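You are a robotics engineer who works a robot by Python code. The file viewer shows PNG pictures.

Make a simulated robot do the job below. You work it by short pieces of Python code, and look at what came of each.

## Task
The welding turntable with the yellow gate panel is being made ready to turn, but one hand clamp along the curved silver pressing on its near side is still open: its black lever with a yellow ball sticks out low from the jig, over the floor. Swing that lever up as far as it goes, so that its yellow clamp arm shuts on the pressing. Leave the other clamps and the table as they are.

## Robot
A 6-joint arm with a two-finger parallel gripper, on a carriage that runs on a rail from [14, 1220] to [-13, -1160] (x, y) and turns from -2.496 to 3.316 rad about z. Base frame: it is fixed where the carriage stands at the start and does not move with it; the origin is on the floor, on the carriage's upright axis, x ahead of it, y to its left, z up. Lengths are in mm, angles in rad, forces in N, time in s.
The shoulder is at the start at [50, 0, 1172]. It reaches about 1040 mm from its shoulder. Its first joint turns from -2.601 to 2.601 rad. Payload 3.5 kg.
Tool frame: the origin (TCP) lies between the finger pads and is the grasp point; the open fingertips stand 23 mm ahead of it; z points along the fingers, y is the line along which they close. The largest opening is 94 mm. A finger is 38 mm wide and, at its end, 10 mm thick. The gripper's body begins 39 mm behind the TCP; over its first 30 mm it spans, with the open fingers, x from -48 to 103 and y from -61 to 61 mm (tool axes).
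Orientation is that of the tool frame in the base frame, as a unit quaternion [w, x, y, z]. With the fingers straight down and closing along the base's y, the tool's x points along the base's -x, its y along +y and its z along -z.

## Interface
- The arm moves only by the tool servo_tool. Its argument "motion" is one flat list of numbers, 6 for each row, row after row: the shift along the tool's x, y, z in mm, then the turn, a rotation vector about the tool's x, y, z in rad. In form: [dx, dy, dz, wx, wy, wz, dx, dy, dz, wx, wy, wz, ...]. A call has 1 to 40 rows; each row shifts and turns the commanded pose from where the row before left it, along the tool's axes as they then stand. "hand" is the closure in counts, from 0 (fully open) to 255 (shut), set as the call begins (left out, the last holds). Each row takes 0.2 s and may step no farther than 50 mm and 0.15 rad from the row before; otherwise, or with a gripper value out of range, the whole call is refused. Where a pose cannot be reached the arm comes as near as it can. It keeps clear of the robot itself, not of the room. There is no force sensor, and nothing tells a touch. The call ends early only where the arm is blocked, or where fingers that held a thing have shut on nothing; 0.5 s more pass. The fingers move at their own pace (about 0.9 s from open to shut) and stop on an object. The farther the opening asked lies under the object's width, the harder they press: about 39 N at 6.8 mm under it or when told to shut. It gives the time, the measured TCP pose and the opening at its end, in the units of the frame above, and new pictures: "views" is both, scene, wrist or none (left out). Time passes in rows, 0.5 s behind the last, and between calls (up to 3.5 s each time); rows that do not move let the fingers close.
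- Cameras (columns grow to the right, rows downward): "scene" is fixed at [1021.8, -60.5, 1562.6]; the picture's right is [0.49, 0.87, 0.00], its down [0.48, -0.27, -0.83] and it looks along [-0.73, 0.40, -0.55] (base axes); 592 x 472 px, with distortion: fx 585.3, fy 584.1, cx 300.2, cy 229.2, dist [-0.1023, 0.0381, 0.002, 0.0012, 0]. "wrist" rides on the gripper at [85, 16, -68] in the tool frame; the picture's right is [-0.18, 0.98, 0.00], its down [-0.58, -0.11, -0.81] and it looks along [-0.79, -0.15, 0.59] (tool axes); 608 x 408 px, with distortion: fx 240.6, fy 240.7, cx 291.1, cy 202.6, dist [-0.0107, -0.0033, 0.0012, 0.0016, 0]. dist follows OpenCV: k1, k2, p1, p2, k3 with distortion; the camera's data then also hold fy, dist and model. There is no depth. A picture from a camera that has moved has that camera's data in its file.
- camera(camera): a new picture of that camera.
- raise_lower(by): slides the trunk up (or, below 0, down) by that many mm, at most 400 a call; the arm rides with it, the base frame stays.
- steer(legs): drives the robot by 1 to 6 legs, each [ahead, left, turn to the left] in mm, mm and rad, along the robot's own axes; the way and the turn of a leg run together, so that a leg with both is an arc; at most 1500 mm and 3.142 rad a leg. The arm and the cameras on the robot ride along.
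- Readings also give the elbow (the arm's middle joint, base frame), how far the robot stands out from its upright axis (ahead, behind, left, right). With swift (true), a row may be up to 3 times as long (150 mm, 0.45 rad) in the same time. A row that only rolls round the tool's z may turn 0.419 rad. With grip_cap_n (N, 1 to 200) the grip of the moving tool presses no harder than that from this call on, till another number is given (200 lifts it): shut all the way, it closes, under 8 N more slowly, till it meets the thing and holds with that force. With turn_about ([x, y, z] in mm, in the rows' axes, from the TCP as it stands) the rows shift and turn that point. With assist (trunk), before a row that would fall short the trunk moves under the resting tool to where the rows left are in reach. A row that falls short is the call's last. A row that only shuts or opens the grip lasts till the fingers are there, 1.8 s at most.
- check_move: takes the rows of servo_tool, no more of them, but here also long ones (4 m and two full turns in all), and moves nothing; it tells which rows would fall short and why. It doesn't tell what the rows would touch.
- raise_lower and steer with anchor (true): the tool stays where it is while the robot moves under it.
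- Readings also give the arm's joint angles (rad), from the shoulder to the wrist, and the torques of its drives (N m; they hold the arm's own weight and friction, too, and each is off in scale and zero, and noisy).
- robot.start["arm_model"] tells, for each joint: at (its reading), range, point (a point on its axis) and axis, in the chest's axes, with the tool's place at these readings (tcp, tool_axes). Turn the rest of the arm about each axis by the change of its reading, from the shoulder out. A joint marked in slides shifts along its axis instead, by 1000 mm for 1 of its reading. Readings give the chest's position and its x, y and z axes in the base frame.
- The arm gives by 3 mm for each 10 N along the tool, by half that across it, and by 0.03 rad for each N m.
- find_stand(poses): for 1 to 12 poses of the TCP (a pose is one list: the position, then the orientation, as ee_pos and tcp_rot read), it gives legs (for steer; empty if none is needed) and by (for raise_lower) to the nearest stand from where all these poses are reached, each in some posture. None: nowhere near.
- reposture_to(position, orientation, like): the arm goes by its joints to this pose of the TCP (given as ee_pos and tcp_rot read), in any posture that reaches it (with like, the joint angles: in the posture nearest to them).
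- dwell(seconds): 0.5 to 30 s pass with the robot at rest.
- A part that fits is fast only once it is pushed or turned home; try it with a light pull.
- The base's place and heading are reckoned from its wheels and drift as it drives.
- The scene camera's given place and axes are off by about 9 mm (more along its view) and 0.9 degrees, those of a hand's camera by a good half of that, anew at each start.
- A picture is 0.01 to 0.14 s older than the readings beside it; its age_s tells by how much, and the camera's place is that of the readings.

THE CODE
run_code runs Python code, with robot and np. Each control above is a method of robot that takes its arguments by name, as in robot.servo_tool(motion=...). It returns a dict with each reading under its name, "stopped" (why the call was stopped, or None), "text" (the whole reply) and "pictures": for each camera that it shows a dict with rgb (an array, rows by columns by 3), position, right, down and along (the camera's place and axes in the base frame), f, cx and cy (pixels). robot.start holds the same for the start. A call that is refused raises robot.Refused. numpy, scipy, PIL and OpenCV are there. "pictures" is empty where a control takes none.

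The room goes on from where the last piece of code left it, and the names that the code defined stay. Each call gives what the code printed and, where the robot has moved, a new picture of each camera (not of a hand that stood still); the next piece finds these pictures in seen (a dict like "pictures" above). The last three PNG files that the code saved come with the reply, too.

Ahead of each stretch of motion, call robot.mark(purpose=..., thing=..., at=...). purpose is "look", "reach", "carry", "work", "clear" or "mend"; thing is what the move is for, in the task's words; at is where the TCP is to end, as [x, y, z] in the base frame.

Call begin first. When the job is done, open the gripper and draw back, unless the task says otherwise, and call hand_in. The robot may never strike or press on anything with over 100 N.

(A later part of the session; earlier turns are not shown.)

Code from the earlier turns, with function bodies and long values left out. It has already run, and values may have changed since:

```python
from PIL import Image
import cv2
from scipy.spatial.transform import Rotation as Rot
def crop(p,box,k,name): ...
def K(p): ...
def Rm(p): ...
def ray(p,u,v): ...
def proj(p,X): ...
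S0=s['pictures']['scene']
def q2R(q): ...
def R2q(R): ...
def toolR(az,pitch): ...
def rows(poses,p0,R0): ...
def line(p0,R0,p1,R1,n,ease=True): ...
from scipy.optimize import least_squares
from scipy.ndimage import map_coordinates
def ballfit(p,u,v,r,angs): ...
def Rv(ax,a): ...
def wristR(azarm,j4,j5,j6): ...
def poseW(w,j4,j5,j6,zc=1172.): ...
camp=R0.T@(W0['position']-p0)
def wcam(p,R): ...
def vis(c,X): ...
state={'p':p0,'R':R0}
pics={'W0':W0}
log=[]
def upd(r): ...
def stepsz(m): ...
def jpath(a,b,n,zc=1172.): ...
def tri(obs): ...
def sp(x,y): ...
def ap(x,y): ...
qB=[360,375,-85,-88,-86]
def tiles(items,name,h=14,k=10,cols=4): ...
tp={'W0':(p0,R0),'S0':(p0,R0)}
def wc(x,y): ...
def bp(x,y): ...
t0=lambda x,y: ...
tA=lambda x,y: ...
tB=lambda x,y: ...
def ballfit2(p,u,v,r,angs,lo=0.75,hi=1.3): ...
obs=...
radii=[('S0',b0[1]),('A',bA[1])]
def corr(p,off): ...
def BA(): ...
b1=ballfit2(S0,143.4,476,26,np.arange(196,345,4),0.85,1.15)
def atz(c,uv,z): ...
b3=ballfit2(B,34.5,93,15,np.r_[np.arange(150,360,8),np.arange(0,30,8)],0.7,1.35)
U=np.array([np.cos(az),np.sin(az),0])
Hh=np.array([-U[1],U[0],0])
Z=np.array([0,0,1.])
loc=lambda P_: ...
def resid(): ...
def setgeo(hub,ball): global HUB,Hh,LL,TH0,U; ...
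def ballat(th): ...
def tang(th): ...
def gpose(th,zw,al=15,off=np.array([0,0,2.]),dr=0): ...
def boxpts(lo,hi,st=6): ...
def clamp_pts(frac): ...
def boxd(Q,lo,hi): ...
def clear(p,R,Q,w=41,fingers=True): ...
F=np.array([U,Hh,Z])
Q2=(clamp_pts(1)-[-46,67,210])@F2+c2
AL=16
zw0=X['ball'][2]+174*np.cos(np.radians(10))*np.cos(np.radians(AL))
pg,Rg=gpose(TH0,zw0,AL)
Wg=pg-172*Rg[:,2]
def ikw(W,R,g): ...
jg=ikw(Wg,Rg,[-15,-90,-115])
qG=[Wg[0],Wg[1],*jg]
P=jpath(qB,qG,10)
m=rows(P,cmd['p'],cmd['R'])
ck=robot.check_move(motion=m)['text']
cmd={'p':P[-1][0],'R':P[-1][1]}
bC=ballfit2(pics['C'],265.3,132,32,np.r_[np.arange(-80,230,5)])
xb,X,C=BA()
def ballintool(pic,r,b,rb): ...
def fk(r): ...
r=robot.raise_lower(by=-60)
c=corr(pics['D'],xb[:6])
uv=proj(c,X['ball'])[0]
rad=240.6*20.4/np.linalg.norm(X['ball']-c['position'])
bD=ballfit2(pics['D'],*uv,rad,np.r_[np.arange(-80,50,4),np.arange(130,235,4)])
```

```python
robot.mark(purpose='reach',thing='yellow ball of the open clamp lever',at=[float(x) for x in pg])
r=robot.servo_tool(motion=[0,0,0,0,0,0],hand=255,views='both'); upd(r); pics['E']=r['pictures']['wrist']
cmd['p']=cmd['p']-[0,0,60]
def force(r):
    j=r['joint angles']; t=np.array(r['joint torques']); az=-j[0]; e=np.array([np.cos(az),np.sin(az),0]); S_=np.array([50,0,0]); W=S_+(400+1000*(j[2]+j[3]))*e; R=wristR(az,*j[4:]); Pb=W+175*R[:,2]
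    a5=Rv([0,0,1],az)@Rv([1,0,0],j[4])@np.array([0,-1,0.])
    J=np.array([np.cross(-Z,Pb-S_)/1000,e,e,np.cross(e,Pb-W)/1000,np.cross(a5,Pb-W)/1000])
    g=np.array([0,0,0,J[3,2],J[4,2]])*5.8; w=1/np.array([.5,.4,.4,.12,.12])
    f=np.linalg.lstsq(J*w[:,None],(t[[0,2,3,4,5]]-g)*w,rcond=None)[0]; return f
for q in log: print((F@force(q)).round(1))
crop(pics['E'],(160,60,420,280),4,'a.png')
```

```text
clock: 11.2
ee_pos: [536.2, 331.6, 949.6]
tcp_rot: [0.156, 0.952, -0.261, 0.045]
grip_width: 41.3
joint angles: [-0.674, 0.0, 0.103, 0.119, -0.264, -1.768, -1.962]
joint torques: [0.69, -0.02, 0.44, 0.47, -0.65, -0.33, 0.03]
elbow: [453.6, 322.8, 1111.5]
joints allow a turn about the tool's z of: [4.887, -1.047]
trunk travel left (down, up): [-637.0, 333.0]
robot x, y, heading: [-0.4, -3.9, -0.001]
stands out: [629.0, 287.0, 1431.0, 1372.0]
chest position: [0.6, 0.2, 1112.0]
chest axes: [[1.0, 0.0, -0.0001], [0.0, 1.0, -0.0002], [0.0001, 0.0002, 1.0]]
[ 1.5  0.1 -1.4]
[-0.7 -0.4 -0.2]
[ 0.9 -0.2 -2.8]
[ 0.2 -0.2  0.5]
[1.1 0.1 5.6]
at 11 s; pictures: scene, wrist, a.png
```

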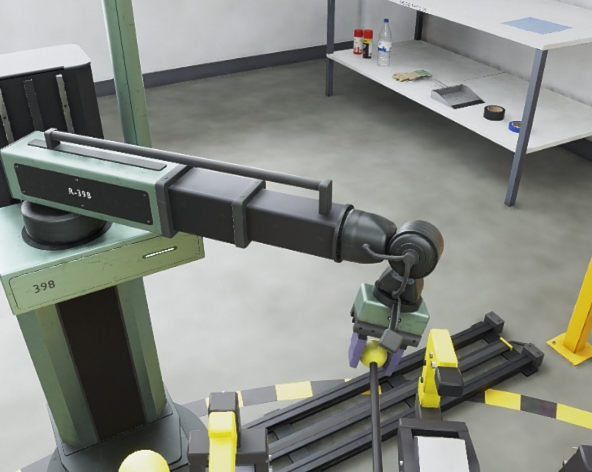

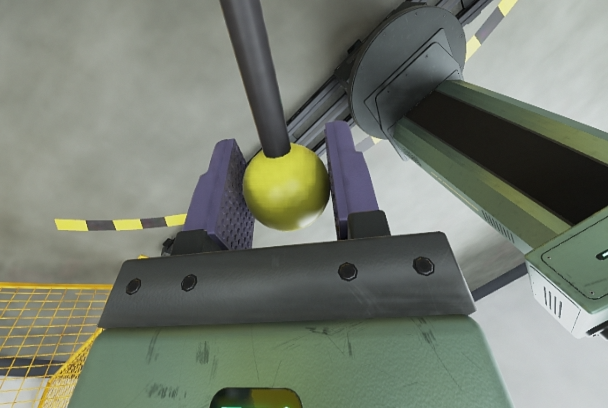

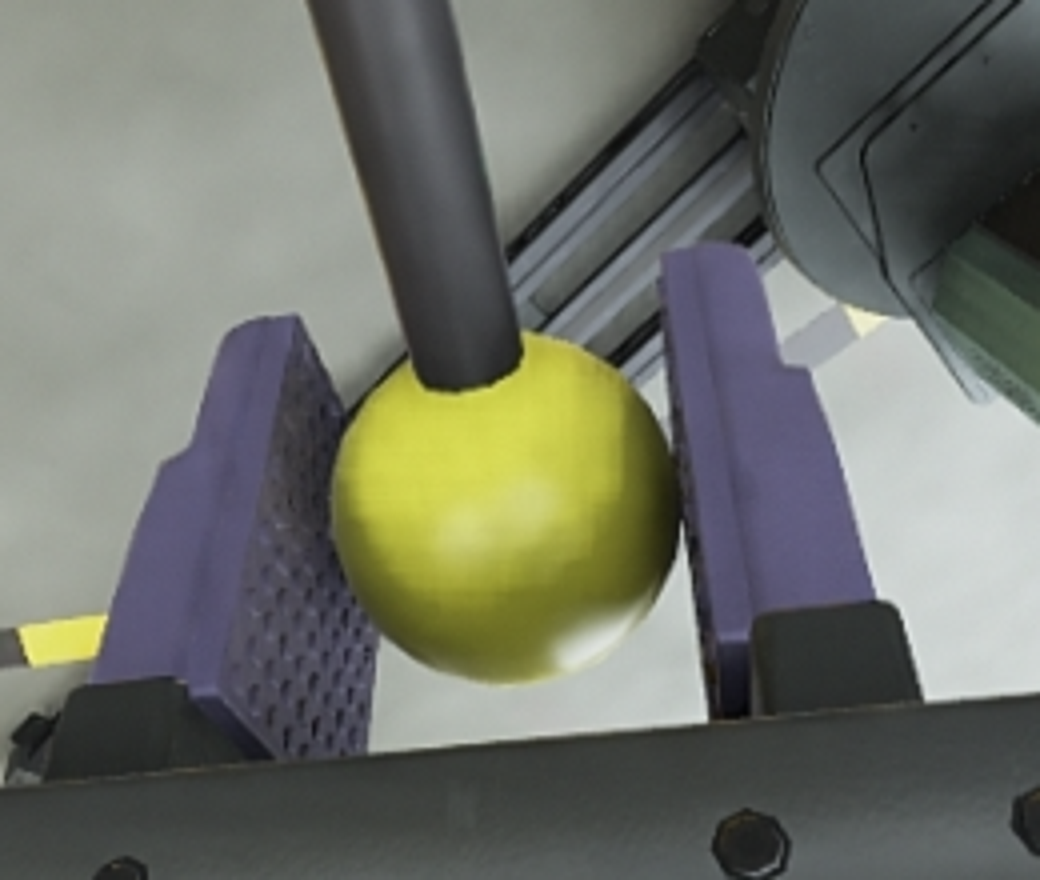

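```python
robot.mark(purpose='work',thing='black clamp lever with the yellow ball',at=[float(x) for x in cmd['p']+3*U+45*Z])
m=rows([(cmd['p']+3*U,cmd['R'])],cmd['p'],cmd['R'])
r=robot.servo_tool(motion=m); upd(r); cmd['p']=cmd['p']+3*U; f=F@force(r); print('force u,h,z',f.round(1))
assert abs(f[0])<35 and not r['stopped']
r=robot.raise_lower(by=45); upd(r); cmd['p']=cmd['p']+45*Z; print('force u,h,z',(F@force(r)).round(1))
def seeball(r,key,g=(286,188,44)):
    pics[key]=r['pictures'].get('wrist') or robot.camera(camera='wrist')['pictures']['wrist']
    an=np.r_[np.arange(-70,50,4),np.arange(130,235,4)]
    b=ballfit2(pics[key],*g,an,0.6,1.45); b=ballfit2(pics[key],*b[0],b[1]*243,an,0.85,1.15)
    o=ballintool(pics[key],r,b,20.3); print(b,o); return o
bw,bt=seeball(r,'F'); print(loc(bw),np.linalg.norm(bw-HUB))
```

```text
clock: 11.8
ee_pos: [536.0, 331.5, 948.6]
tcp_rot: [0.156, 0.952, -0.261, 0.044]
grip_width: 41.3
joint angles: [-0.672, 0.0, 0.103, 0.119, -0.262, -1.768, -1.963]
joint torques: [5.62, -0.01, 4.09, 3.78, -2.15, 0.33, -0.01]
elbow: [455.0, 325.7, 1114.5]
joints allow a turn about the tool's z of: [4.887, -1.047]
trunk travel left (down, up): [-637.0, 333.0]
robot x, y, heading: [-0.4, -3.8, -0.001]
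stands out: [630.0, 287.0, 1431.0, 1372.0]
chest position: [-1.3, 0.6, 1110.7]
chest axes: [[1.0, 0.0005, 0.0005], [-0.0005, 1.0, -0.0006], [-0.0005, 0.0006, 1.0]]
force u,h,z [10.5  0.5  6.6]
clock: 13.1
ee_pos: [541.4, 328.5, 996.4]
tcp_rot: [0.155, 0.954, -0.252, 0.048]
grip_width: 41.3
joint angles: [-0.667, 0.0, 0.103, 0.119, -0.267, -1.761, -1.984]
joint torques: [-3.92, -0.02, -2.69, -3.38, 0.73, -1.02, 0.55]
elbow: [457.7, 319.4, 1160.9]
trunk travel left (down, up): [-682.0, 288.0]
robot x, y, heading: [-0.4, -4.0, -0.001]
stands out: [635.0, 287.0, 1431.0, 1371.0]
chest position: [0.9, 0.2, 1160.6]
chest axes: [[1.0, -0.0003, -0.0008], [0.0003, 1.0, 0.0003], [0.0008, -0.0003, 1.0]]
force u,h,z [-7.9 -0.5  5.6]
(array([285.8342326 , 185.72501919]), np.float64(0.1788558226181541), np.float64(0.25883100469688003)) (array([541.10178532, 327.26747207, 992.59377096]), array([-0.33061967,  0.13095781,  3.99612028]))
[-237.9    0.6   54.8] 244.1563064522723
at 13 s; pictures: scene, wrist
```

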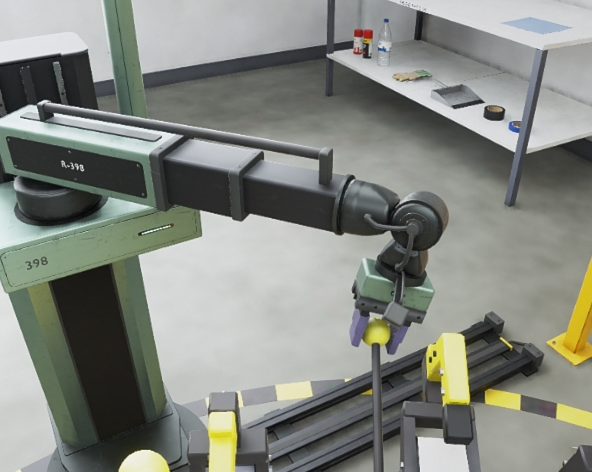

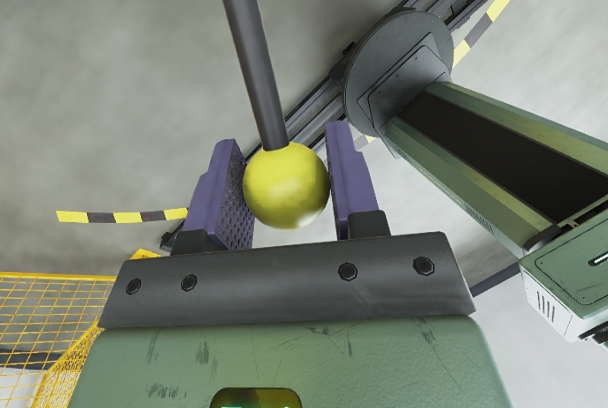

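```python
print(seen['wrist']['position'],pics['F']['position'])
ZW=(cmd['p']-172*cmd['R'][:,2])[2]; print(ZW)
def arc(t0,t1,off0,off1,dth=4.,drot=0.11,dr0=0,dr1=0):
    ts=np.linspace(0,1,400); G=[gpose(t0+(t1-t0)*t,ZW,AL,np.array(off0)*(1-t)+np.array(off1)*t,dr0+(dr1-dr0)*t) for t in ts]
    c=np.r_[0,np.cumsum([max(abs(t1-t0)/399/dth,Rot.from_matrix(G[i][1].T@G[i+1][1]).magnitude()/drot) for i in range(399)])]
    n=int(np.ceil(c[-1]-1e-6)); return [G[min(399,np.searchsorted(c,c[-1]*i/n))] for i in range(1,n+1)]
print('start mismatch',gpose(13,ZW,AL,np.array([0,0,3.]))[0]-cmd['p'])
P=arc(13,65,[0,0,3.],[-1,0,4.]); m=rows(P,cmd['p'],cmd['R']); print(len(P),stepsz(m)); ck=robot.check_move(motion=m)['text']; print(ck)
assert 'every row' in ck
robot.mark(purpose='work',thing='black clamp lever with the yellow ball',at=[float(x) for x in P[-1][0]])
r=robot.servo_tool(motion=m,views='both'); upd(r); cmd={'p':P[-1][0],'R':P[-1][1]}
print(cmd['p'],'force u,h,z',(F@force(r)).round(1))
bw,bt=seeball(r,'G'); l=loc(bw); print(l,np.linalg.norm(l),np.degrees(np.arctan2(l[2],-l[0])))
```

```text
[ 607.2  297.  1081.3] [ 607.2  297.  1081.3]
1157.0
start mismatch [ 2.05972232 -1.23977281  1.25179035]
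16 (np.float64(16.9), np.float64(0.181))
every row is in reach
Traceback (most recent call last):
  File "code23", line 12, in <module>
    r=robot.servo_tool(motion=m,views='both'); upd(r); cmd={'p':P[-1][0],'R':P[-1][1]}
Refused: row 1 steps farther than a row can; nothing moved
at 13 s; pictures: scene, wrist
```

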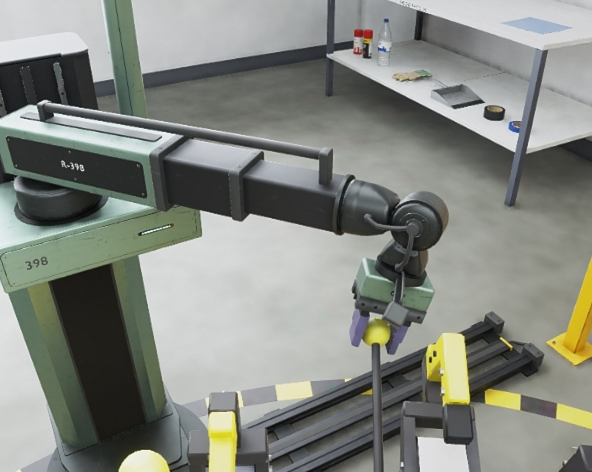

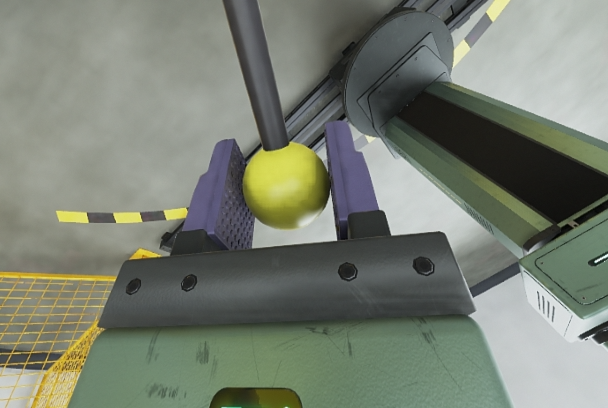

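```python
print('cam from last reading',state['p']+state['R']@camp, state['p']+state['R']@np.array([85,16,-68.]))
cmd['p']=cmd['p']+2.5*Z; ZW=(cmd['p']-172*cmd['R'][:,2])[2]
P=[gpose(13.5,ZW,AL,np.array([0,0,3.]))]+arc(13.5,65,[0,0,3.],[-1,0,4.]); m=rows(P,cmd['p'],cmd['R']); print(len(P),stepsz(m),np.round(m[:12],3)); ck=robot.check_move(motion=m)['text']; print(ck)
assert 'every row' in ck and stepsz(m)[1]<0.15
robot.mark(purpose='work',thing='black clamp lever with the yellow ball',at=[float(x) for x in P[-1][0]])
r=robot.servo_tool(motion=m,views='both'); upd(r); cmd={'p':P[-1][0],'R':P[-1][1]}
print(cmd['p'],'force u,h,z',(F@force(r)).round(1))
bw,bt=seeball(r,'G'); l=loc(bw); print(l,np.linalg.norm(l),np.degrees(np.arctan2(l[2],-l[0])))
```

```text
cam from last reading [ 607.83027035  295.53946811 1080.78384039] [ 606.36493021  297.4509765  1079.58963867]
17 (np.float64(16.8), np.float64(0.111)) [ 3.017e+00  2.050e-01 -2.830e-01  1.800e-02  5.300e-02 -5.200e-02
  1.826e+00  1.370e+00 -4.245e+00  3.000e-03  1.110e-01 -5.000e-03]
every row is in reach
clock: 17.2
ee_pos: [648.3, 252.9, 1159.9]
tcp_rot: [0.148, 0.704, -0.073, 0.69]
grip_width: 41.8
joint angles: [-0.614, 0.0, 0.058, 0.073, -1.567, -0.929, -1.682]
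joint torques: [-7.43, -0.02, 19.37, 19.0, -2.69, 3.64, -0.27]
elbow: [403.5, 248.6, 1160.4]
joints allow a turn about the tool's z of: [4.538, -1.222]
trunk travel left (down, up): [-682.0, 288.0]
robot x, y, heading: [-0.4, -3.9, -0.001]
stands out: [680.0, 287.0, 1431.0, 1371.0]
chest position: [0.4, -0.6, 1159.2]
chest axes: [[1.0, -0.0002, 0.0002], [0.0002, 1.0, 0.0013], [-0.0002, -0.0013, 1.0]]
[ 651.03983904  255.88570518 1159.59077929] force u,h,z [ 0.1 20.8 13.4]
(array([286.16902289, 185.8017003 ]), np.float64(0.17801772392131177), np.float64(0.31619638716163223)) (array([ 654.14487467,  249.38789188, 1158.18581541]), array([-1.84972584,  1.33949574,  6.64982388]))
[-100.8   -4.7  220.4] 242.40233084687944 65.42299966555453
at 17 s; pictures: scene, wrist
```

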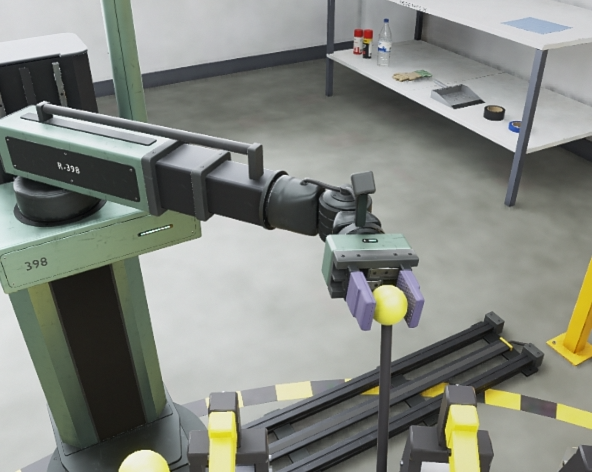

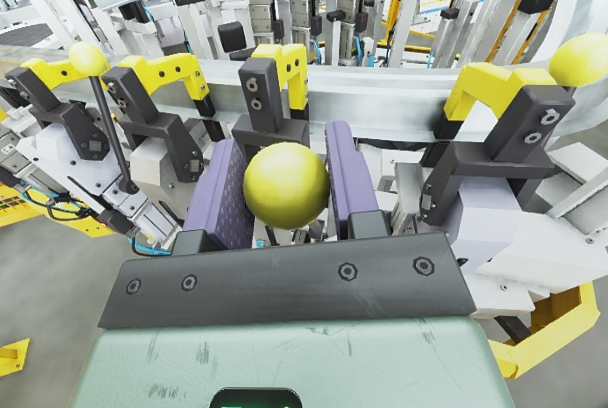

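```python
pics['SG']=r['pictures']['scene']; rG=r
for k in 'DEFG': C[k]=corr(pics[k],xb[:6])
G=pics['G']; crop(G,(0,20,330,260),4,'a.png'); crop(pics['SG'],(300,220,520,472),4,'b.png')
g3=ballfit2(G,88,59,19,np.r_[np.arange(170,350,6)],0.7,1.3); print(g3)
B3=tri([(C['B'],b3[0]),(C['G'],g3[0])]); print('ball3',B3,C['G']['position']+ray(C['G'],*g3[0])*20.4/np.sin(g3[1]))
H3=tri([(C['B'],(112.5,190.5)),(C['G'],(131,186))]); print('hub3',H3)
d=B3[0]-H3[0]; print(d,np.linalg.norm(d),np.degrees(np.arctan2(np.hypot(*d[:2]),d[2])))
print('ball2',tri([(C['S0'],b1[0]),(C['G'],(584,60))]))
sG=ballfit2(pics['SG'],388,304,20,np.r_[np.arange(-130,60,6)]); print(sG)
bs=C['S0']['position']+ray(C['S0'],*sG[0])*20.3/np.sin(sG[1]); print('ball by scene',bs,loc(bs))
def rodmid(p,v,u0,hw):
    im=p['rgb'].astype(float).mean(2); x=np.arange(u0-hw,u0+hw,0.1); pr=np.mean([map_coordinates(im,[np.full_like(x,v+dv),x],order=3) for dv in (-1,0,1)],0); g=np.gradient(pr); h=len(x)//2
    return (x[np.argmin(g[:h])]+x[h+np.argmax(g[h:])])/2
for k,ck_,L_ in [('C','C',[(5,232,20),(95,255,17)]),('E','E',[(5,240,30),(110,266,24)]),('F','F',[(5,241,26),(90,261,22)]),('S0','S0',[(372,374,8),(468,377,9)]),('SG','S0',[(335,387,11),(355,386,11),(467,382,10)])]:
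    q=[(rodmid(pics[k],v,u0,hw),v) for v,u0,hw in L_]; c=C[ck_]; n=np.cross(ray(c,*q[0]),ray(c,*q[-1])); 
    print(k,np.round(q,1).tolist(),'lateral of rod at hub',(n@(c['position']-HUB)/(n@Hh)).round(1))
```

```text
(array([87.12356901, 58.46325596]), np.float64(0.0430820414366105), np.float64(0.11383480668851842))
ball3 (array([1021.2,  437.1, 1118.3]), [array([0., 0.]), array([-0., -0.])]) [1006.78220593  431.36145989 1122.41956419]
hub3 (array([949.1, 479.8, 934. ]), [array([ 0.3, -0. ]), array([-0.4, -0.1])])
[ 72.1 -42.7 184.3] 202.45540249645103 24.44984369346333
ball2 (array([ 710. ,  -31.1, 1137.2]), [array([-0.1, -0.1]), array([-0.3,  0. ])])
(array([386.77877935, 304.16332466]), np.float64(0.03390276218129357), np.float64(0.13919037454590644))
ball by scene [ 662.75442034  240.24187619 1170.9995889 ] [-88.6  -7.8 233.2]
C [[231.0, 5.0], [255.2, 95.0]] lateral of rod at hub -1.1
E [[240.4, 5.0], [266.8, 110.0]] lateral of rod at hub -1.6
F [[240.5, 5.0], [261.9, 90.0]] lateral of rod at hub 0.1
S0 [[375.1, 372.0], [377.4, 468.0]] lateral of rod at hub -2.5
SG [[386.1, 335.0], [385.2, 355.0], [381.1, 467.0]] lateral of rod at hub -1.6
at 17 s; pictures: a.png, b.png
```

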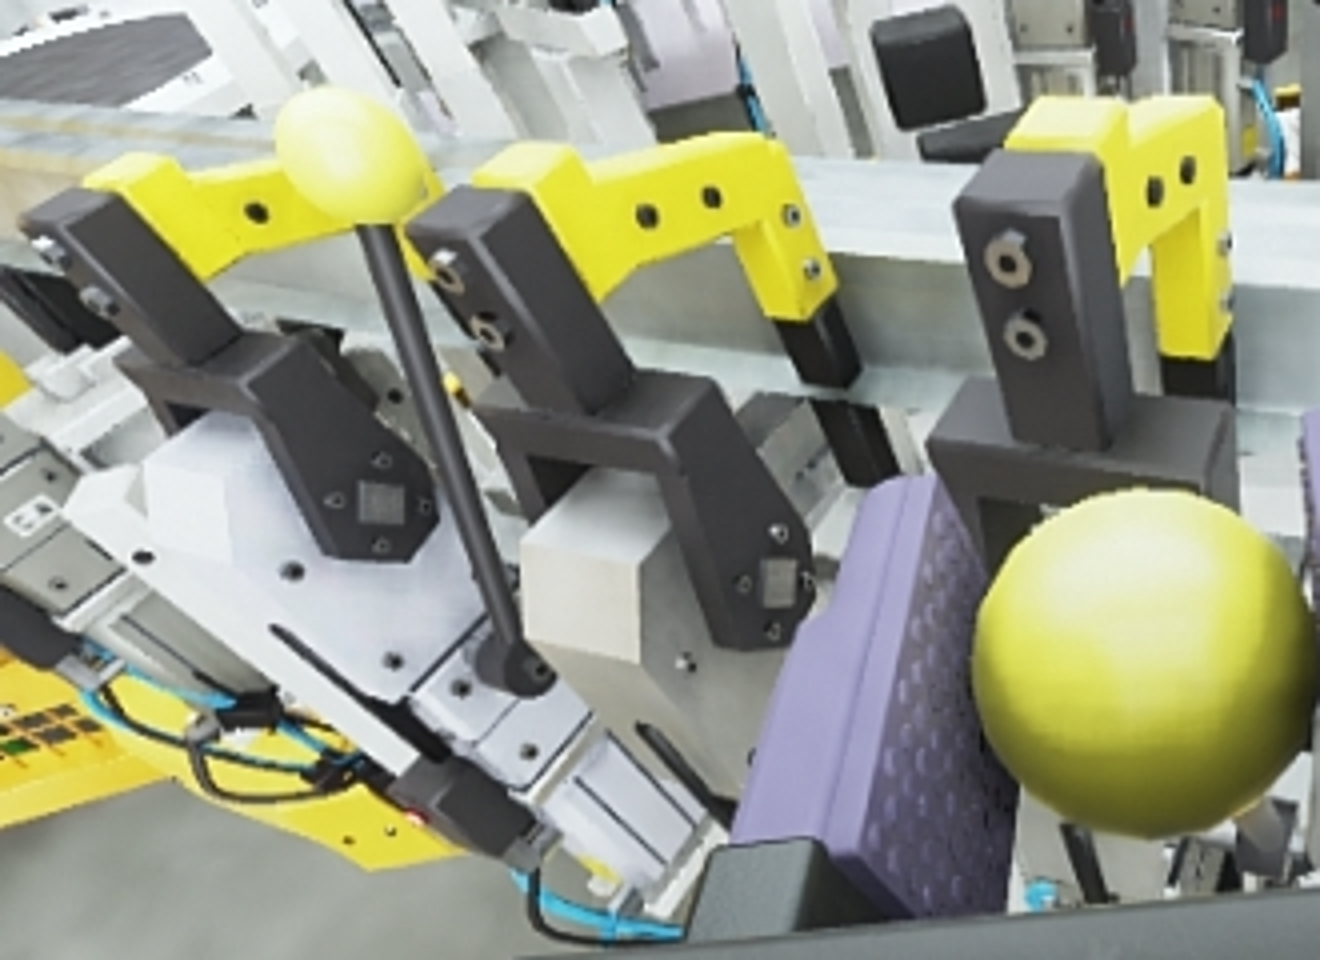

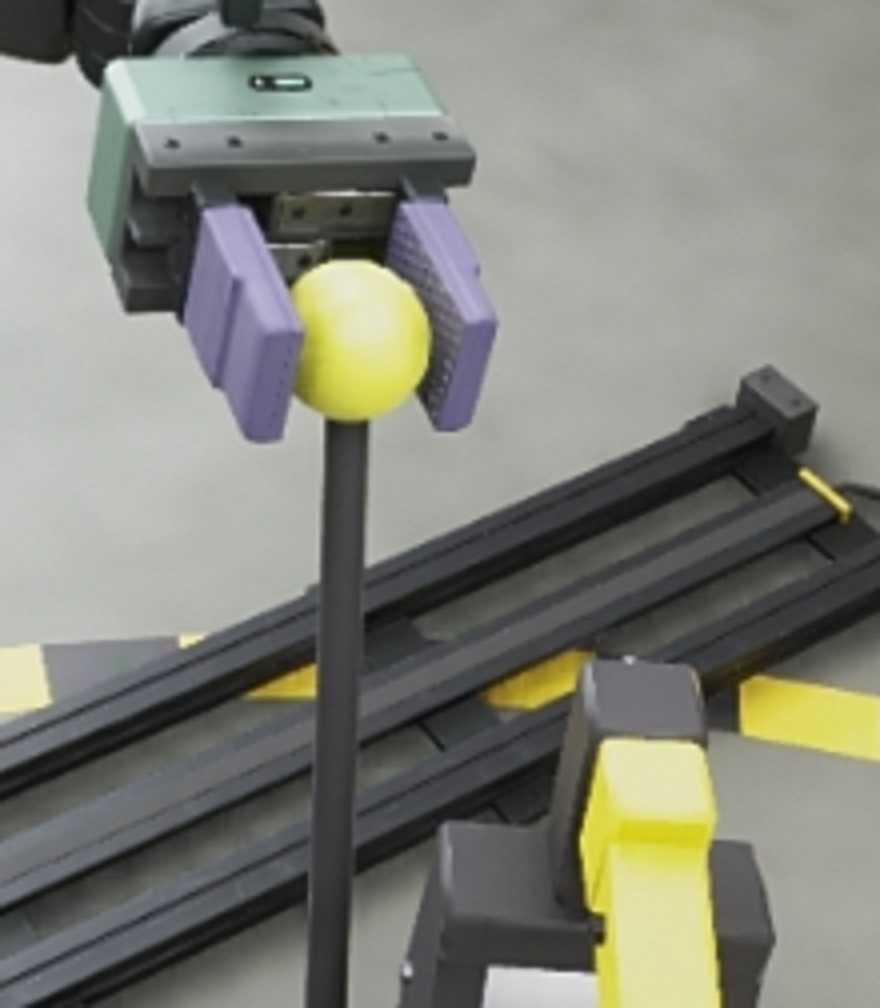

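```python
t=tri([(C['G'],(288.4,67.1)),(C['S0'],(449.1,452.1))]); print(loc(t[0]),t[1],loc(X['bolt1']),loc(X['bolt2']))
def onlat(c,uv,lat): d=ray(c,*uv); return c['position']+d*(lat-(c['position']-HUB)@Hh)/(d@Hh)
pv=np.array([2.7,87.5]); a=loc(X['bolt1'])[[0,2]]-pv; b=loc(t[0])[[0,2]]-pv
print(np.linalg.norm(a),np.linalg.norm(b),np.degrees(np.arctan2(a[1],a[0])-np.arctan2(b[1],b[0])))
print('top corner',loc(tri([(C['G'],(281.5,44.5)),(C['S0'],(453,424))])[0]))
g=lambda p,b: cv2.cvtColor(p['rgb'][b[1]:b[3],b[0]:b[2]],cv2.COLOR_RGB2GRAY).astype(np.float32)
print('neighbour shift px',cv2.phaseCorrelate(g(S0,(186,396,270,472)),g(pics['SG'],(186,396,270,472))))
# refit: hub lateral -1.5, plane tilt about 1 deg
HUB0=HUB.copy()
lat=lambda u,z: -2.0-0.009*u-0.0175*z
def ballat(th):
    t=np.radians(th); u,z=-LL*np.cos(t),LL*np.sin(t); return HUB+u*U+z*Z+lat(u,z)*Hh
for th in (65,80,90,100,110,114,118):
    p,R=gpose(th,ZW,AL,np.array([-1,0,4.]),-1.); print(th,loc(ballat(th)),clear(p,R,HUB+(clamp_pts(1)+[0,-5,0])@F),clear(p,R,Q2))
```

```text
[ 59.5  37.9 199.1] [array([-0.2, -0.1]), array([-0.2,  0.1])] [-112.    44.7  100.7] [-111.5   44.7  129.5]
115.45704829069552 125.22300108206959 110.4094198595785
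top corner [ 49.1  39.1 222.7]
neighbour shift px ((0.007165324452337529, 0.0017441456150493195), 0.9884302771091461)
65 [-103.    -4.9  220.8] fing:47 fing:128
80 [-42.3  -5.8 239.9] fing:8 fing:103
90 [ -0.   -6.3 243.6] fing:12 body:78
100 [ 42.3  -6.6 239.9] body:10 body:62
110 [ 83.3  -6.8 228.9] fing:7 body:48
114 [ 99.1  -6.8 222.6] fing:4 body:44
118 [114.4  -6.8 215.1] fing:6 body:39
at 17 s; pictures: none, as the robot has not moved
```

```python
gp=lambda x,y:((x+.5)/4-.5,20+(y+.5)/4-.5); bq=lambda x,y:((x+.5)/6-.5,60+(y+.5)/6-.5)
m1=tri([(C['G'],gp(647,215)),(C['B'],bq(594,103))]); m2=tri([(C['G'],gp(712,197)),(C['B'],bq(659,71))]); print(loc(m1[0]),m1[1],loc(m2[0]),m2[1])
k1=tri([(C['G'],gp(792,215)),(C['B'],bq(764,77))]); k2=tri([(C['G'],gp(811,268)),(C['B'],bq(818,137))]); print('tip bolts',loc(k1[0]),loc(k2[0]))
k1=tri([(C['G'],gp(447,271)),(C['B'],bq(398,217))]); k2=tri([(C['G'],gp(487,332)),(C['B'],bq(468,275))]); print('back bolts',loc(k1[0]),loc(k2[0]))
print('c3 pivot',loc(tri([(C['G'],gp(382,503)),(C['B'],bq(416,632))])[0]),'bolt1',loc(tri([(C['G'],gp(257,213)),(C['B'],bq(116,323))])[0]),'hub',loc(H3[0]))
def rotc(l,a,pv): a=np.radians(a); u,z=l[0]-pv[0],l[2]-pv[1]; u2,z2=pv[0]+u*np.cos(a)+z*np.sin(a),pv[1]-u*np.sin(a)+z*np.cos(a); return HUB+np.array([u2,l[1]+lat(u2,z2)-lat(l[0],l[2]),z2])@F
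tb1=loc(tri([(C['B'],(181.8,103.7)),(C['S0'],sp(622,327))])[0]); tb2=loc(tri([(C['B'],(182,118.5)),(C['S0'],sp(607,268))])[0]); print(tb1,tb2)
f=lambda z: np.concatenate([proj(C['G'],rotc(loc(X['bolt1']),z[0],z[1:]))[0]-gp(1155,190),proj(C['G'],rotc(loc(X['bolt2']),z[0],z[1:]))[0]-gp(1187,170),proj(C['S0'],rotc(loc(X['bolt1']),z[0],z[1:]))[0]-(449.1,452.1),proj(C['G'],rotc(tb2,z[0],z[1:]))[0]-gp(1226,243),proj(C['G'],rotc(tb1,z[0],z[1:]))[0]-gp(1227,303)])
o=least_squares(f,[110,5,88]); print(o.x,o.fun.round(1))
for a in (0,10,15,20,25,30,35): print(a,[proj(C['S0'],rotc(l,a,o.x[1:]))[0].round().tolist() for l in ([-55.4,45.3,188],[-118.9,46.9,174],loc(X['bolt1']),loc(X['bolt2']))])
crop(G,(170,30,340,160),7,'a.png')
```

```text
[ 82.4 209.5 176.2] [array([-0.1, -0.1]), array([0.1, 0. ])] [113.3 209.3 167.1] [array([-0.3, -0.1]), array([0.3, 0. ])]
tip bolts [146.3 206.  144.9] [143.3 203.8 126.1]
back bolts [ 24.4 228.6 189.2] [ 20.4 224.  174. ]
c3 pivot [ 43.4 376.2  73.5] bolt1 [ 97.8 401.  164.9] hub [ 25.3 347.7  -3.8]
[-65.3  43.2 174. ] [-84.4  43.5 169. ]
[103.60698155  12.71603556  81.17021147] [-3.2  0.5 -4.  -0.1  4.1  2.7 -5.5 -0.5 -5.2 -0.8]
0 [[438.0, 362.0], [430.0, 329.0], [421.0, 379.0], [424.0, 362.0]]
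10 [[442.0, 369.0], [434.0, 326.0], [423.0, 370.0], [427.0, 356.0]]
15 [[444.0, 374.0], [437.0, 326.0], [425.0, 366.0], [429.0, 354.0]]
20 [[446.0, 381.0], [439.0, 327.0], [426.0, 363.0], [430.0, 352.0]]
25 [[447.0, 388.0], [441.0, 329.0], [428.0, 361.0], [432.0, 352.0]]
30 [[449.0, 397.0], [444.0, 333.0], [429.0, 359.0], [434.0, 353.0]]
35 [[451.0, 407.0], [446.0, 339.0], [431.0, 359.0], [436.0, 355.0]]
at 17 s; pictures: a.png
```

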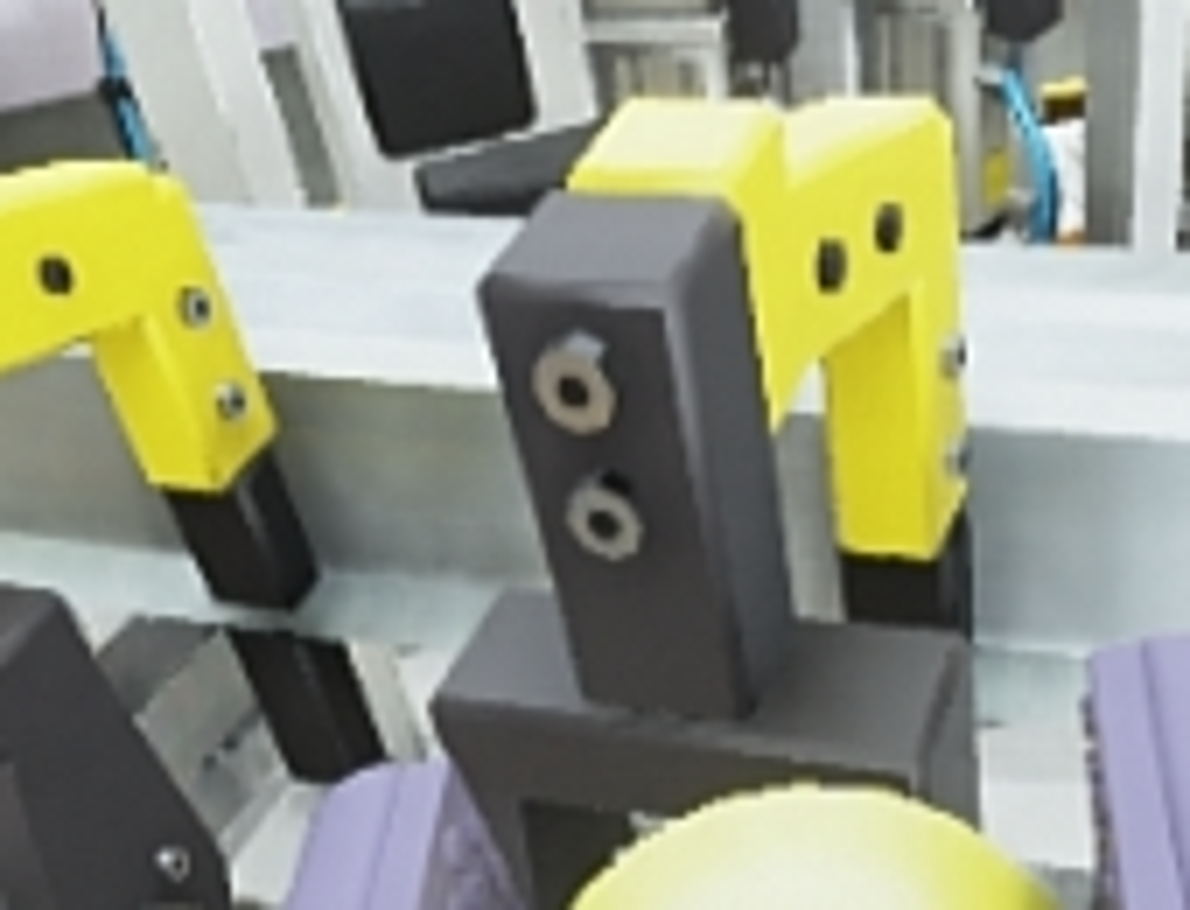

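```python
def rot2(l,z):
    ax=np.array([-z[3],1,-z[4]]); ax/=np.linalg.norm(ax); pv=np.array([z[1],45,z[2]]); return HUB+(pv+Rv(ax,np.radians(z[0]))@(np.array(l)-pv))@F
f=lambda z: np.concatenate([proj(C['G'],rot2(loc(X['bolt1']),z))[0]-gp(1155,190),proj(C['G'],rot2(loc(X['bolt2']),z))[0]-gp(1187,170),proj(C['S0'],rot2(loc(X['bolt1']),z))[0]-(449.1,452.1),proj(C['G'],rot2(tb2,z))[0]-gp(1226,243),proj(C['G'],rot2(tb1,z))[0]-gp(1227,303),[(142*z[3]+211*z[4]+4.7)]])
o=least_squares(f,[104,12,82,0,0]); print(o.x,o.fun.round(1))
lat=lambda u,z: -0.032*(u+243)
P=arc(65,102,[-1,0,4.],[-1,0,4.5],dr0=-1,dr1=-1.5); m=rows(P,cmd['p'],cmd['R']); print(len(P),stepsz(m),np.round(m[:12],3)); ck=robot.check_move(motion=m)['text']; print(ck)
assert 'every row' in ck and stepsz(m)[1]<0.15 and abs(o.x[3]+0.032)<0.02
robot.mark(purpose='work',thing='black clamp lever with the yellow ball',at=[float(x) for x in P[-1][0]])
r=robot.servo_tool(motion=m,views='both'); upd(r); cmd={'p':P[-1][0],'R':P[-1][1]}; pics['SH']=r['pictures']['scene']
print(cmd['p'],'force u,h,z',(F@force(r)).round(1))
bw,bt=seeball(r,'H'); l=loc(bw); print(l,np.linalg.norm(l),np.degrees(np.arctan2(l[2],-l[0])))
```

```text
[ 1.04055290e+02  1.22576939e+01  8.28596888e+01 -4.35206419e-02
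  7.48585221e-03] [-0.3  0.1  0.4 -0.2 -0.1  0.  -0.1  0.1 -0.2 -0.   0.1]
10 (np.float64(16.5), np.float64(0.035)) [4.0620e+00 9.1010e+00 1.3088e+01 7.0000e-03 3.1000e-02 1.7000e-02
 4.1660e+00 4.8150e+00 1.4256e+01 5.0000e-03 3.0000e-02 1.7000e-02]
every row is in reach
clock: 18.6
ee_pos: [672.5, 233.1, 1172.0]
tcp_rot: [0.129, 0.679, -0.071, 0.72]
grip_width: 41.3
joint angles: [-0.55, 0.0, 0.061, 0.075, -1.667, -0.831, -1.58]
joint torques: [0.45, -0.03, 8.05, 7.48, -4.6, 0.33, -0.05]
elbow: [420.5, 228.4, 1162.2]
joints allow a turn about the tool's z of: [4.538, -1.396]
trunk travel left (down, up): [-684.0, 286.0]
robot x, y, heading: [-0.4, -3.7, 0.001]
stands out: [705.0, 287.0, 1431.0, 1372.0]
chest position: [0.8, 0.0, 1160.3]
chest axes: [[1.0, 0.0011, -0.0011], [-0.0011, 1.0, -0.0005], [0.0011, 0.0005, 1.0]]
stopped in row 5: the arm was blocked; the commanded pose is now the measured one
[ 774.96902802  165.96859117 1175.21696351] force u,h,z [ 5.4  6.  30.2]
(array([286.66218451, 189.82274708]), np.float64(0.17860633616115357), np.float64(0.24938889825806143)) (array([ 677.17963554,  233.55720249, 1169.75266754]), array([-2.40910106, -1.92014859,  4.20330674]))
[-72.8  -5.8 231.9] 243.12772363512968 72.571444767788
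at 19 s; pictures: scene, wrist
```

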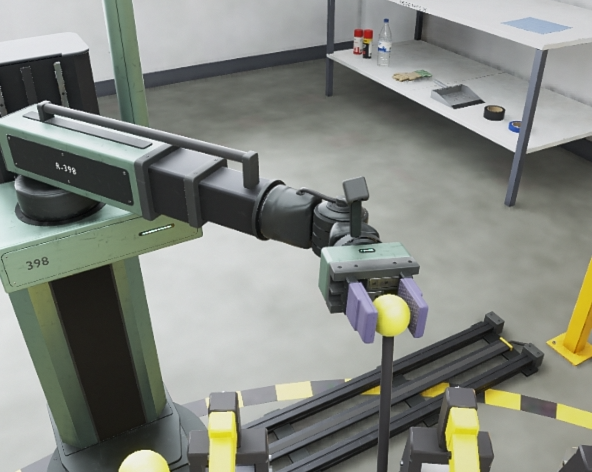

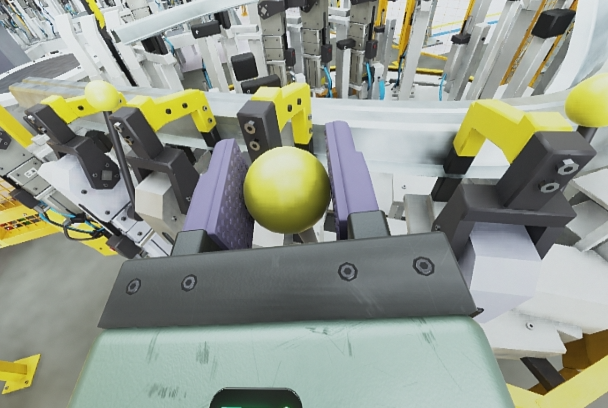

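```python
rH=r; C['H']=corr(pics['H'],xb[:6])
crop(pics['H'],(170,70,350,255),6,'a.png')
a=Image.fromarray(pics['SG']['rgb']).crop((370,370,510,472)).resize((840,612),Image.BICUBIC); b=Image.fromarray(pics['SH']['rgb']).crop((370,370,510,472)).resize((840,612),Image.BICUBIC)
o2=Image.new('RGB',(1680,612)); o2.paste(a,(0,0)); o2.paste(b,(840,0)); o2.save('b.png')
zfit=o.x.copy()
for a in (104,106,108,110,112,115):
    z=zfit.copy(); z[0]=a; print(a,[proj(C['H'],rot2(loc(X[n]),z))[0].round(1).tolist() for n in ('bolt1','bolt2')],proj(C['S0'],rot2(loc(X['bolt1']),z))[0].round(1))
print('neighbour shift px',cv2.phaseCorrelate(g(S0,(186,396,270,472)),g(pics['SH'],(186,396,270,472))))
LAMP=atz(C['B'],bp(466,826),878); print(LAMP,loc(LAMP),proj(C['H'],LAMP),proj(C['G'],LAMP))
print(rH['stopped'])
```

```text
104 [[288.8, 107.1], [298.7, 100.2]] [449. 452.]
106 [[290.4, 106.7], [300.0, 100.8]] [449.1 457.3]
108 [[291.9, 106.4], [301.3, 101.6]] [449.2 462.7]
110 [[293.4, 106.3], [302.5, 102.6]] [449.3 468.2]
112 [[294.9, 106.3], [303.7, 103.6]] [449.4 473.8]
115 [[296.9, 106.7], [305.3, 105.4]] [449.4 482.2]
neighbour shift px ((0.016924506008635376, 0.009494790496752614), 0.9923331624931759)
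[718.75777682 282.85683998 878.        ] [-64.1  58.1 -59.8] [[273.20321314 313.03883423]] [[270.68584695 278.02488793]]
stopped in row 5: the arm was blocked; the commanded pose is now the measured one
at 19 s; pictures: a.png, b.png
```

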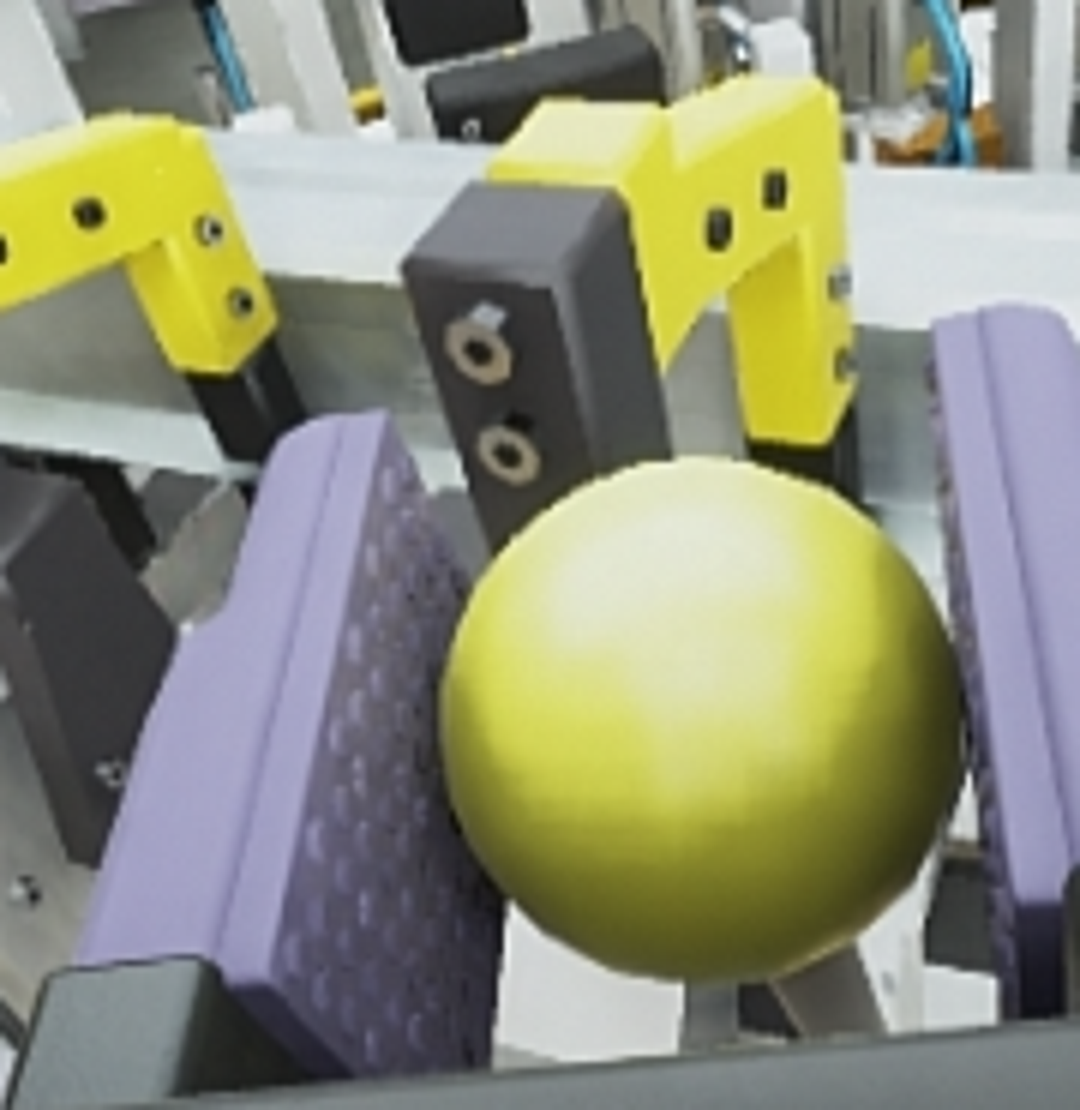

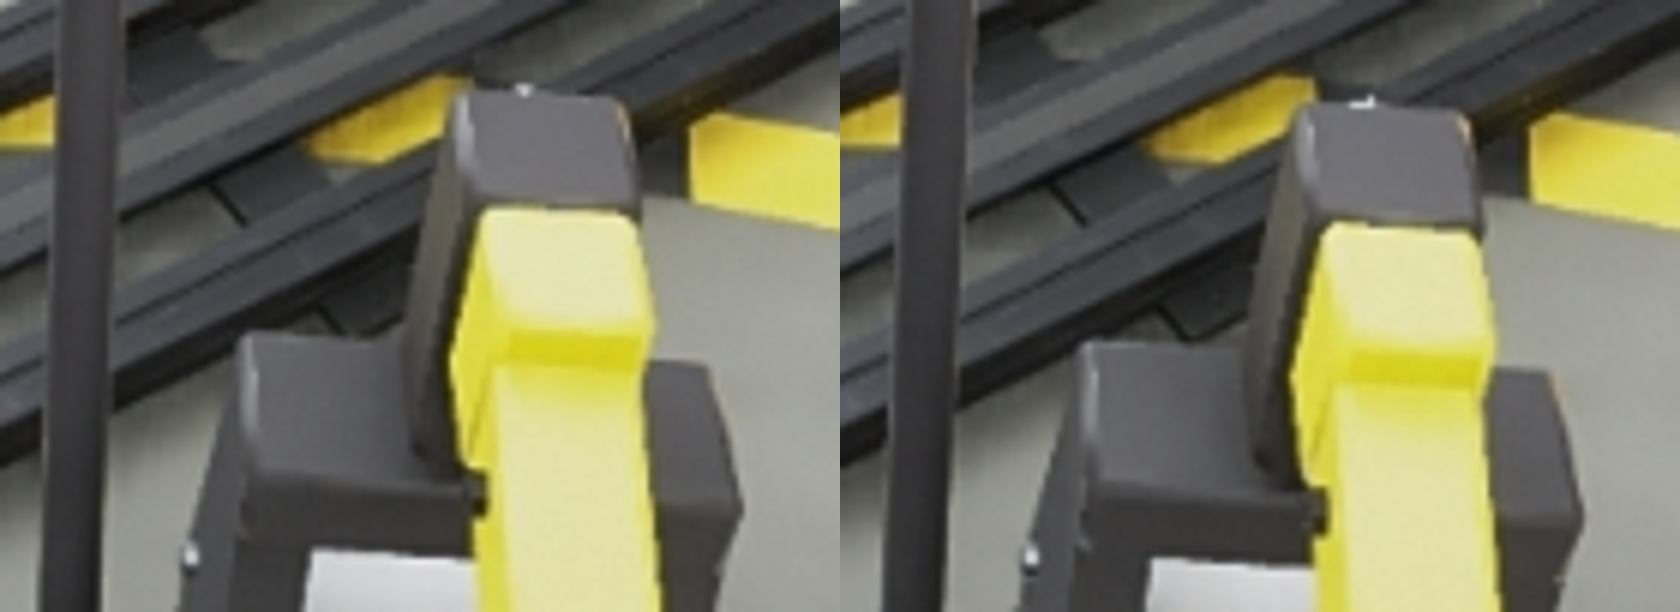

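```python
robot.mark(purpose='clear',thing='black clamp lever with the yellow ball',at=[float(x) for x in state['p']])
r=robot.servo_tool(motion=[0,0,0,0,0,0],hand=0,views='both'); upd(r); pics['I']=r['pictures']['wrist']; pics['SI']=r['pictures']['scene']
print('force',(F@force(r)).round(1))
for k in ('SH','SI'): print(k,ballfit2(pics[k],389.5,316,21,np.r_[np.arange(-130,60,6)]))
print('clamp shift px',cv2.phaseCorrelate(g(pics['SH'],(405,380,500,472)),g(pics['SI'],(405,380,500,472))))
pts={'ball':ballat(72.6),'lamp':LAMP,'pad':HUB+np.array([135,45,80])@F,'hub':HUB}
Wn=state['p']-172*state['R'][:,2]; jn=ikw(Wn,state['R'],[-90,-50,-90]); print(Wn,jn)
for w,azt,pit in [((385,365),-22,-3),((385,365),-18,-3),((380,350),-15,-4),((375,340),-15,-3)]:
    R=toolR(np.radians(azt),np.radians(90+pit))@Rv([0,0,1],np.pi); p=np.array([*w,Wn[2]])+172*R[:,2]; c=wcam(p,R); print(w,azt,pit,loc(p),*[k+vis(c,Y) for k,Y in pts.items()])
```

```text
clock: 19.7
ee_pos: [674.2, 232.2, 1170.9]
tcp_rot: [0.13, 0.678, -0.07, 0.72]
grip_width: 93.9
joint angles: [-0.546, 0.0, 0.061, 0.077, -1.667, -0.827, -1.58]
joint torques: [0.09, -0.01, -0.03, -0.35, -0.75, -0.08, 0.01]
elbow: [425.0, 228.5, 1160.6]
joints allow a turn about the tool's z of: [4.538, -1.396]
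trunk travel left (down, up): [-684.0, 286.0]
robot x, y, heading: [-0.5, -3.7, 0.001]
stands out: [713.0, 287.0, 1431.0, 1372.0]
chest position: [0.0, -0.6, 1159.0]
chest axes: [[1.0, 0.0012, 0.0], [-0.0012, 1.0, 0.0], [0.0, 0.0, 1.0]]
force [-0.  -0.2  0. ]
SH (array([388.23425289, 314.44831679]), np.float64(0.03577285543643828), np.float64(0.10402159498546126))
SI (array([388.14092065, 314.40307195]), np.float64(0.035950843263999645), np.float64(0.10141097385173659))
clamp shift px ((-0.017644208744471257, 0.006763536495803635), 0.9945059566655092)
[ 509.38424137  279.86328894 1158.73543691] [-95.49483875 -47.61119163 -90.62960183]
(385, 365) -22 -3 [-221.   -20.2  211.9] ball( 299,  13)* lamp( 291, 207)* pad( 303,  69)* hub( 324, 158)*
(385, 365) -18 -3 [-223.6   -8.4  211.9] ball( 330,   7)* lamp( 304, 204)* pad( 324,  65)* hub( 341, 156)*
(380, 350) -15 -4 [-222.4  -15.2  208.9] ball( 331,  -2)  lamp( 305, 199)* pad( 331,  58)* hub( 344, 152)*
(375, 340) -15 -3 [-221.1  -26.3  211.9] ball( 316,  10)* lamp( 299, 203)* pad( 325,  65)* hub( 337, 157)*
at 20 s; pictures: scene, wrist
```

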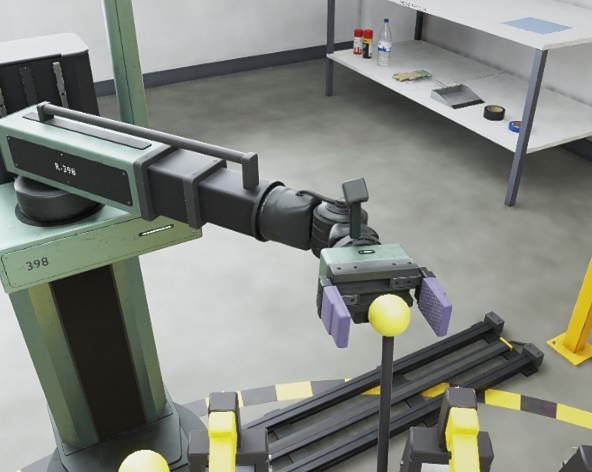

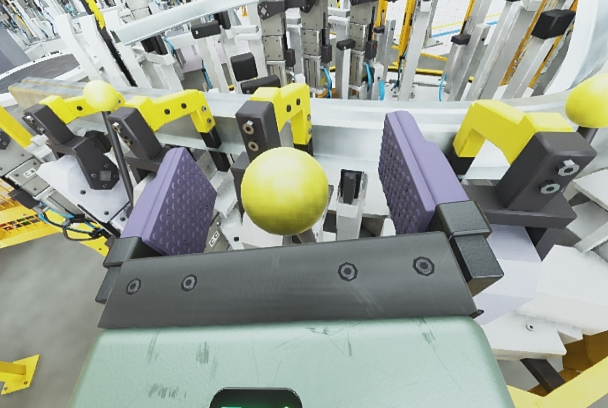

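```python
pc,Rc=state['p'],state['R']; Re=toolR(np.radians(-14),np.radians(90))@Rv([0,0,1],np.pi); We=np.array([345,315,Wn[2]])
P=[(W+172*R[:,2],R) for W,R in line(Wn,Rc,We,Re,7)]; m=rows(P,pc,Rc); print(stepsz(m)); ck=robot.check_move(motion=m)['text']; print(ck)
print([clear(p,R,ballat(72.6)[None],w=94) for p,R in P],[clear(p,R,Q2,w=94) for p,R in P]); print(*[k+vis(wcam(*P[-1]),Y) for k,Y in pts.items()])
assert 'every row' in ck
robot.mark(purpose='clear',thing='black clamp lever with the yellow ball',at=[float(x) for x in P[-1][0]])
r=robot.servo_tool(motion=m,views='both'); upd(r); pics['J']=r['pictures']['wrist']; pics['SJ']=r['pictures']['scene']
crop(pics['J'],(190,10,400,245),5,'a.png')
print(ballfit2(pics['SJ'],389.5,316,21,np.r_[np.arange(-130,60,6)]))
print('clamp shift px',cv2.phaseCorrelate(g(pics['SH'],(405,380,500,472)),g(pics['SJ'],(405,380,500,472))),'neighbour',cv2.phaseCorrelate(g(S0,(110,396,270,472)),g(pics['SJ'],(110,396,270,472))))
```

```text
(np.float64(29.9), np.float64(0.02))
every row is in reach
['fing:44', 'fing:48', 'fing:65', 'fing:89', 'fing:115', 'fing:138', 'fing:154'] ['fing:98', 'fing:111', 'fing:129', 'fing:151', 'fing:174', 'fing:194', 'fing:208']
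ball( 286,  31)* lamp( 287, 206)* pad( 313,  79)* hub( 323, 163)*
clock: 21.6
ee_pos: [512.6, 273.6, 1158.9]
tcp_rot: [0.082, 0.701, -0.086, 0.703]
grip_width: 93.9
joint angles: [-0.815, 0.0, 0.009, 0.023, -1.574, -1.054, -1.564]
joint torques: [0.48, -0.01, -0.26, -0.35, -0.89, 0.08, -0.04]
elbow: [276.1, 237.5, 1154.3]
joints allow a turn about the tool's z of: [4.538, -1.396]
trunk travel left (down, up): [-684.0, 286.0]
robot x, y, heading: [-0.5, -3.7, 0.001]
stands out: [549.0, 287.0, 1431.0, 1372.0]
chest position: [0.2, -0.5, 1159.0]
chest axes: [[1.0, 0.0012, -0.0001], [-0.0012, 1.0, -0.0001], [0.0001, 0.0001, 1.0]]
(array([388.11569204, 314.67598247]), np.float64(0.03579847346592444), np.float64(0.12275233973137567))
clamp shift px ((-0.021534850084762525, 0.01589126483386849), 0.9891316501630677) neighbour ((0.04357462067702045, -0.011901989601966534), 1.00022513076663)
at 22 s; pictures: scene, wrist, a.png
```

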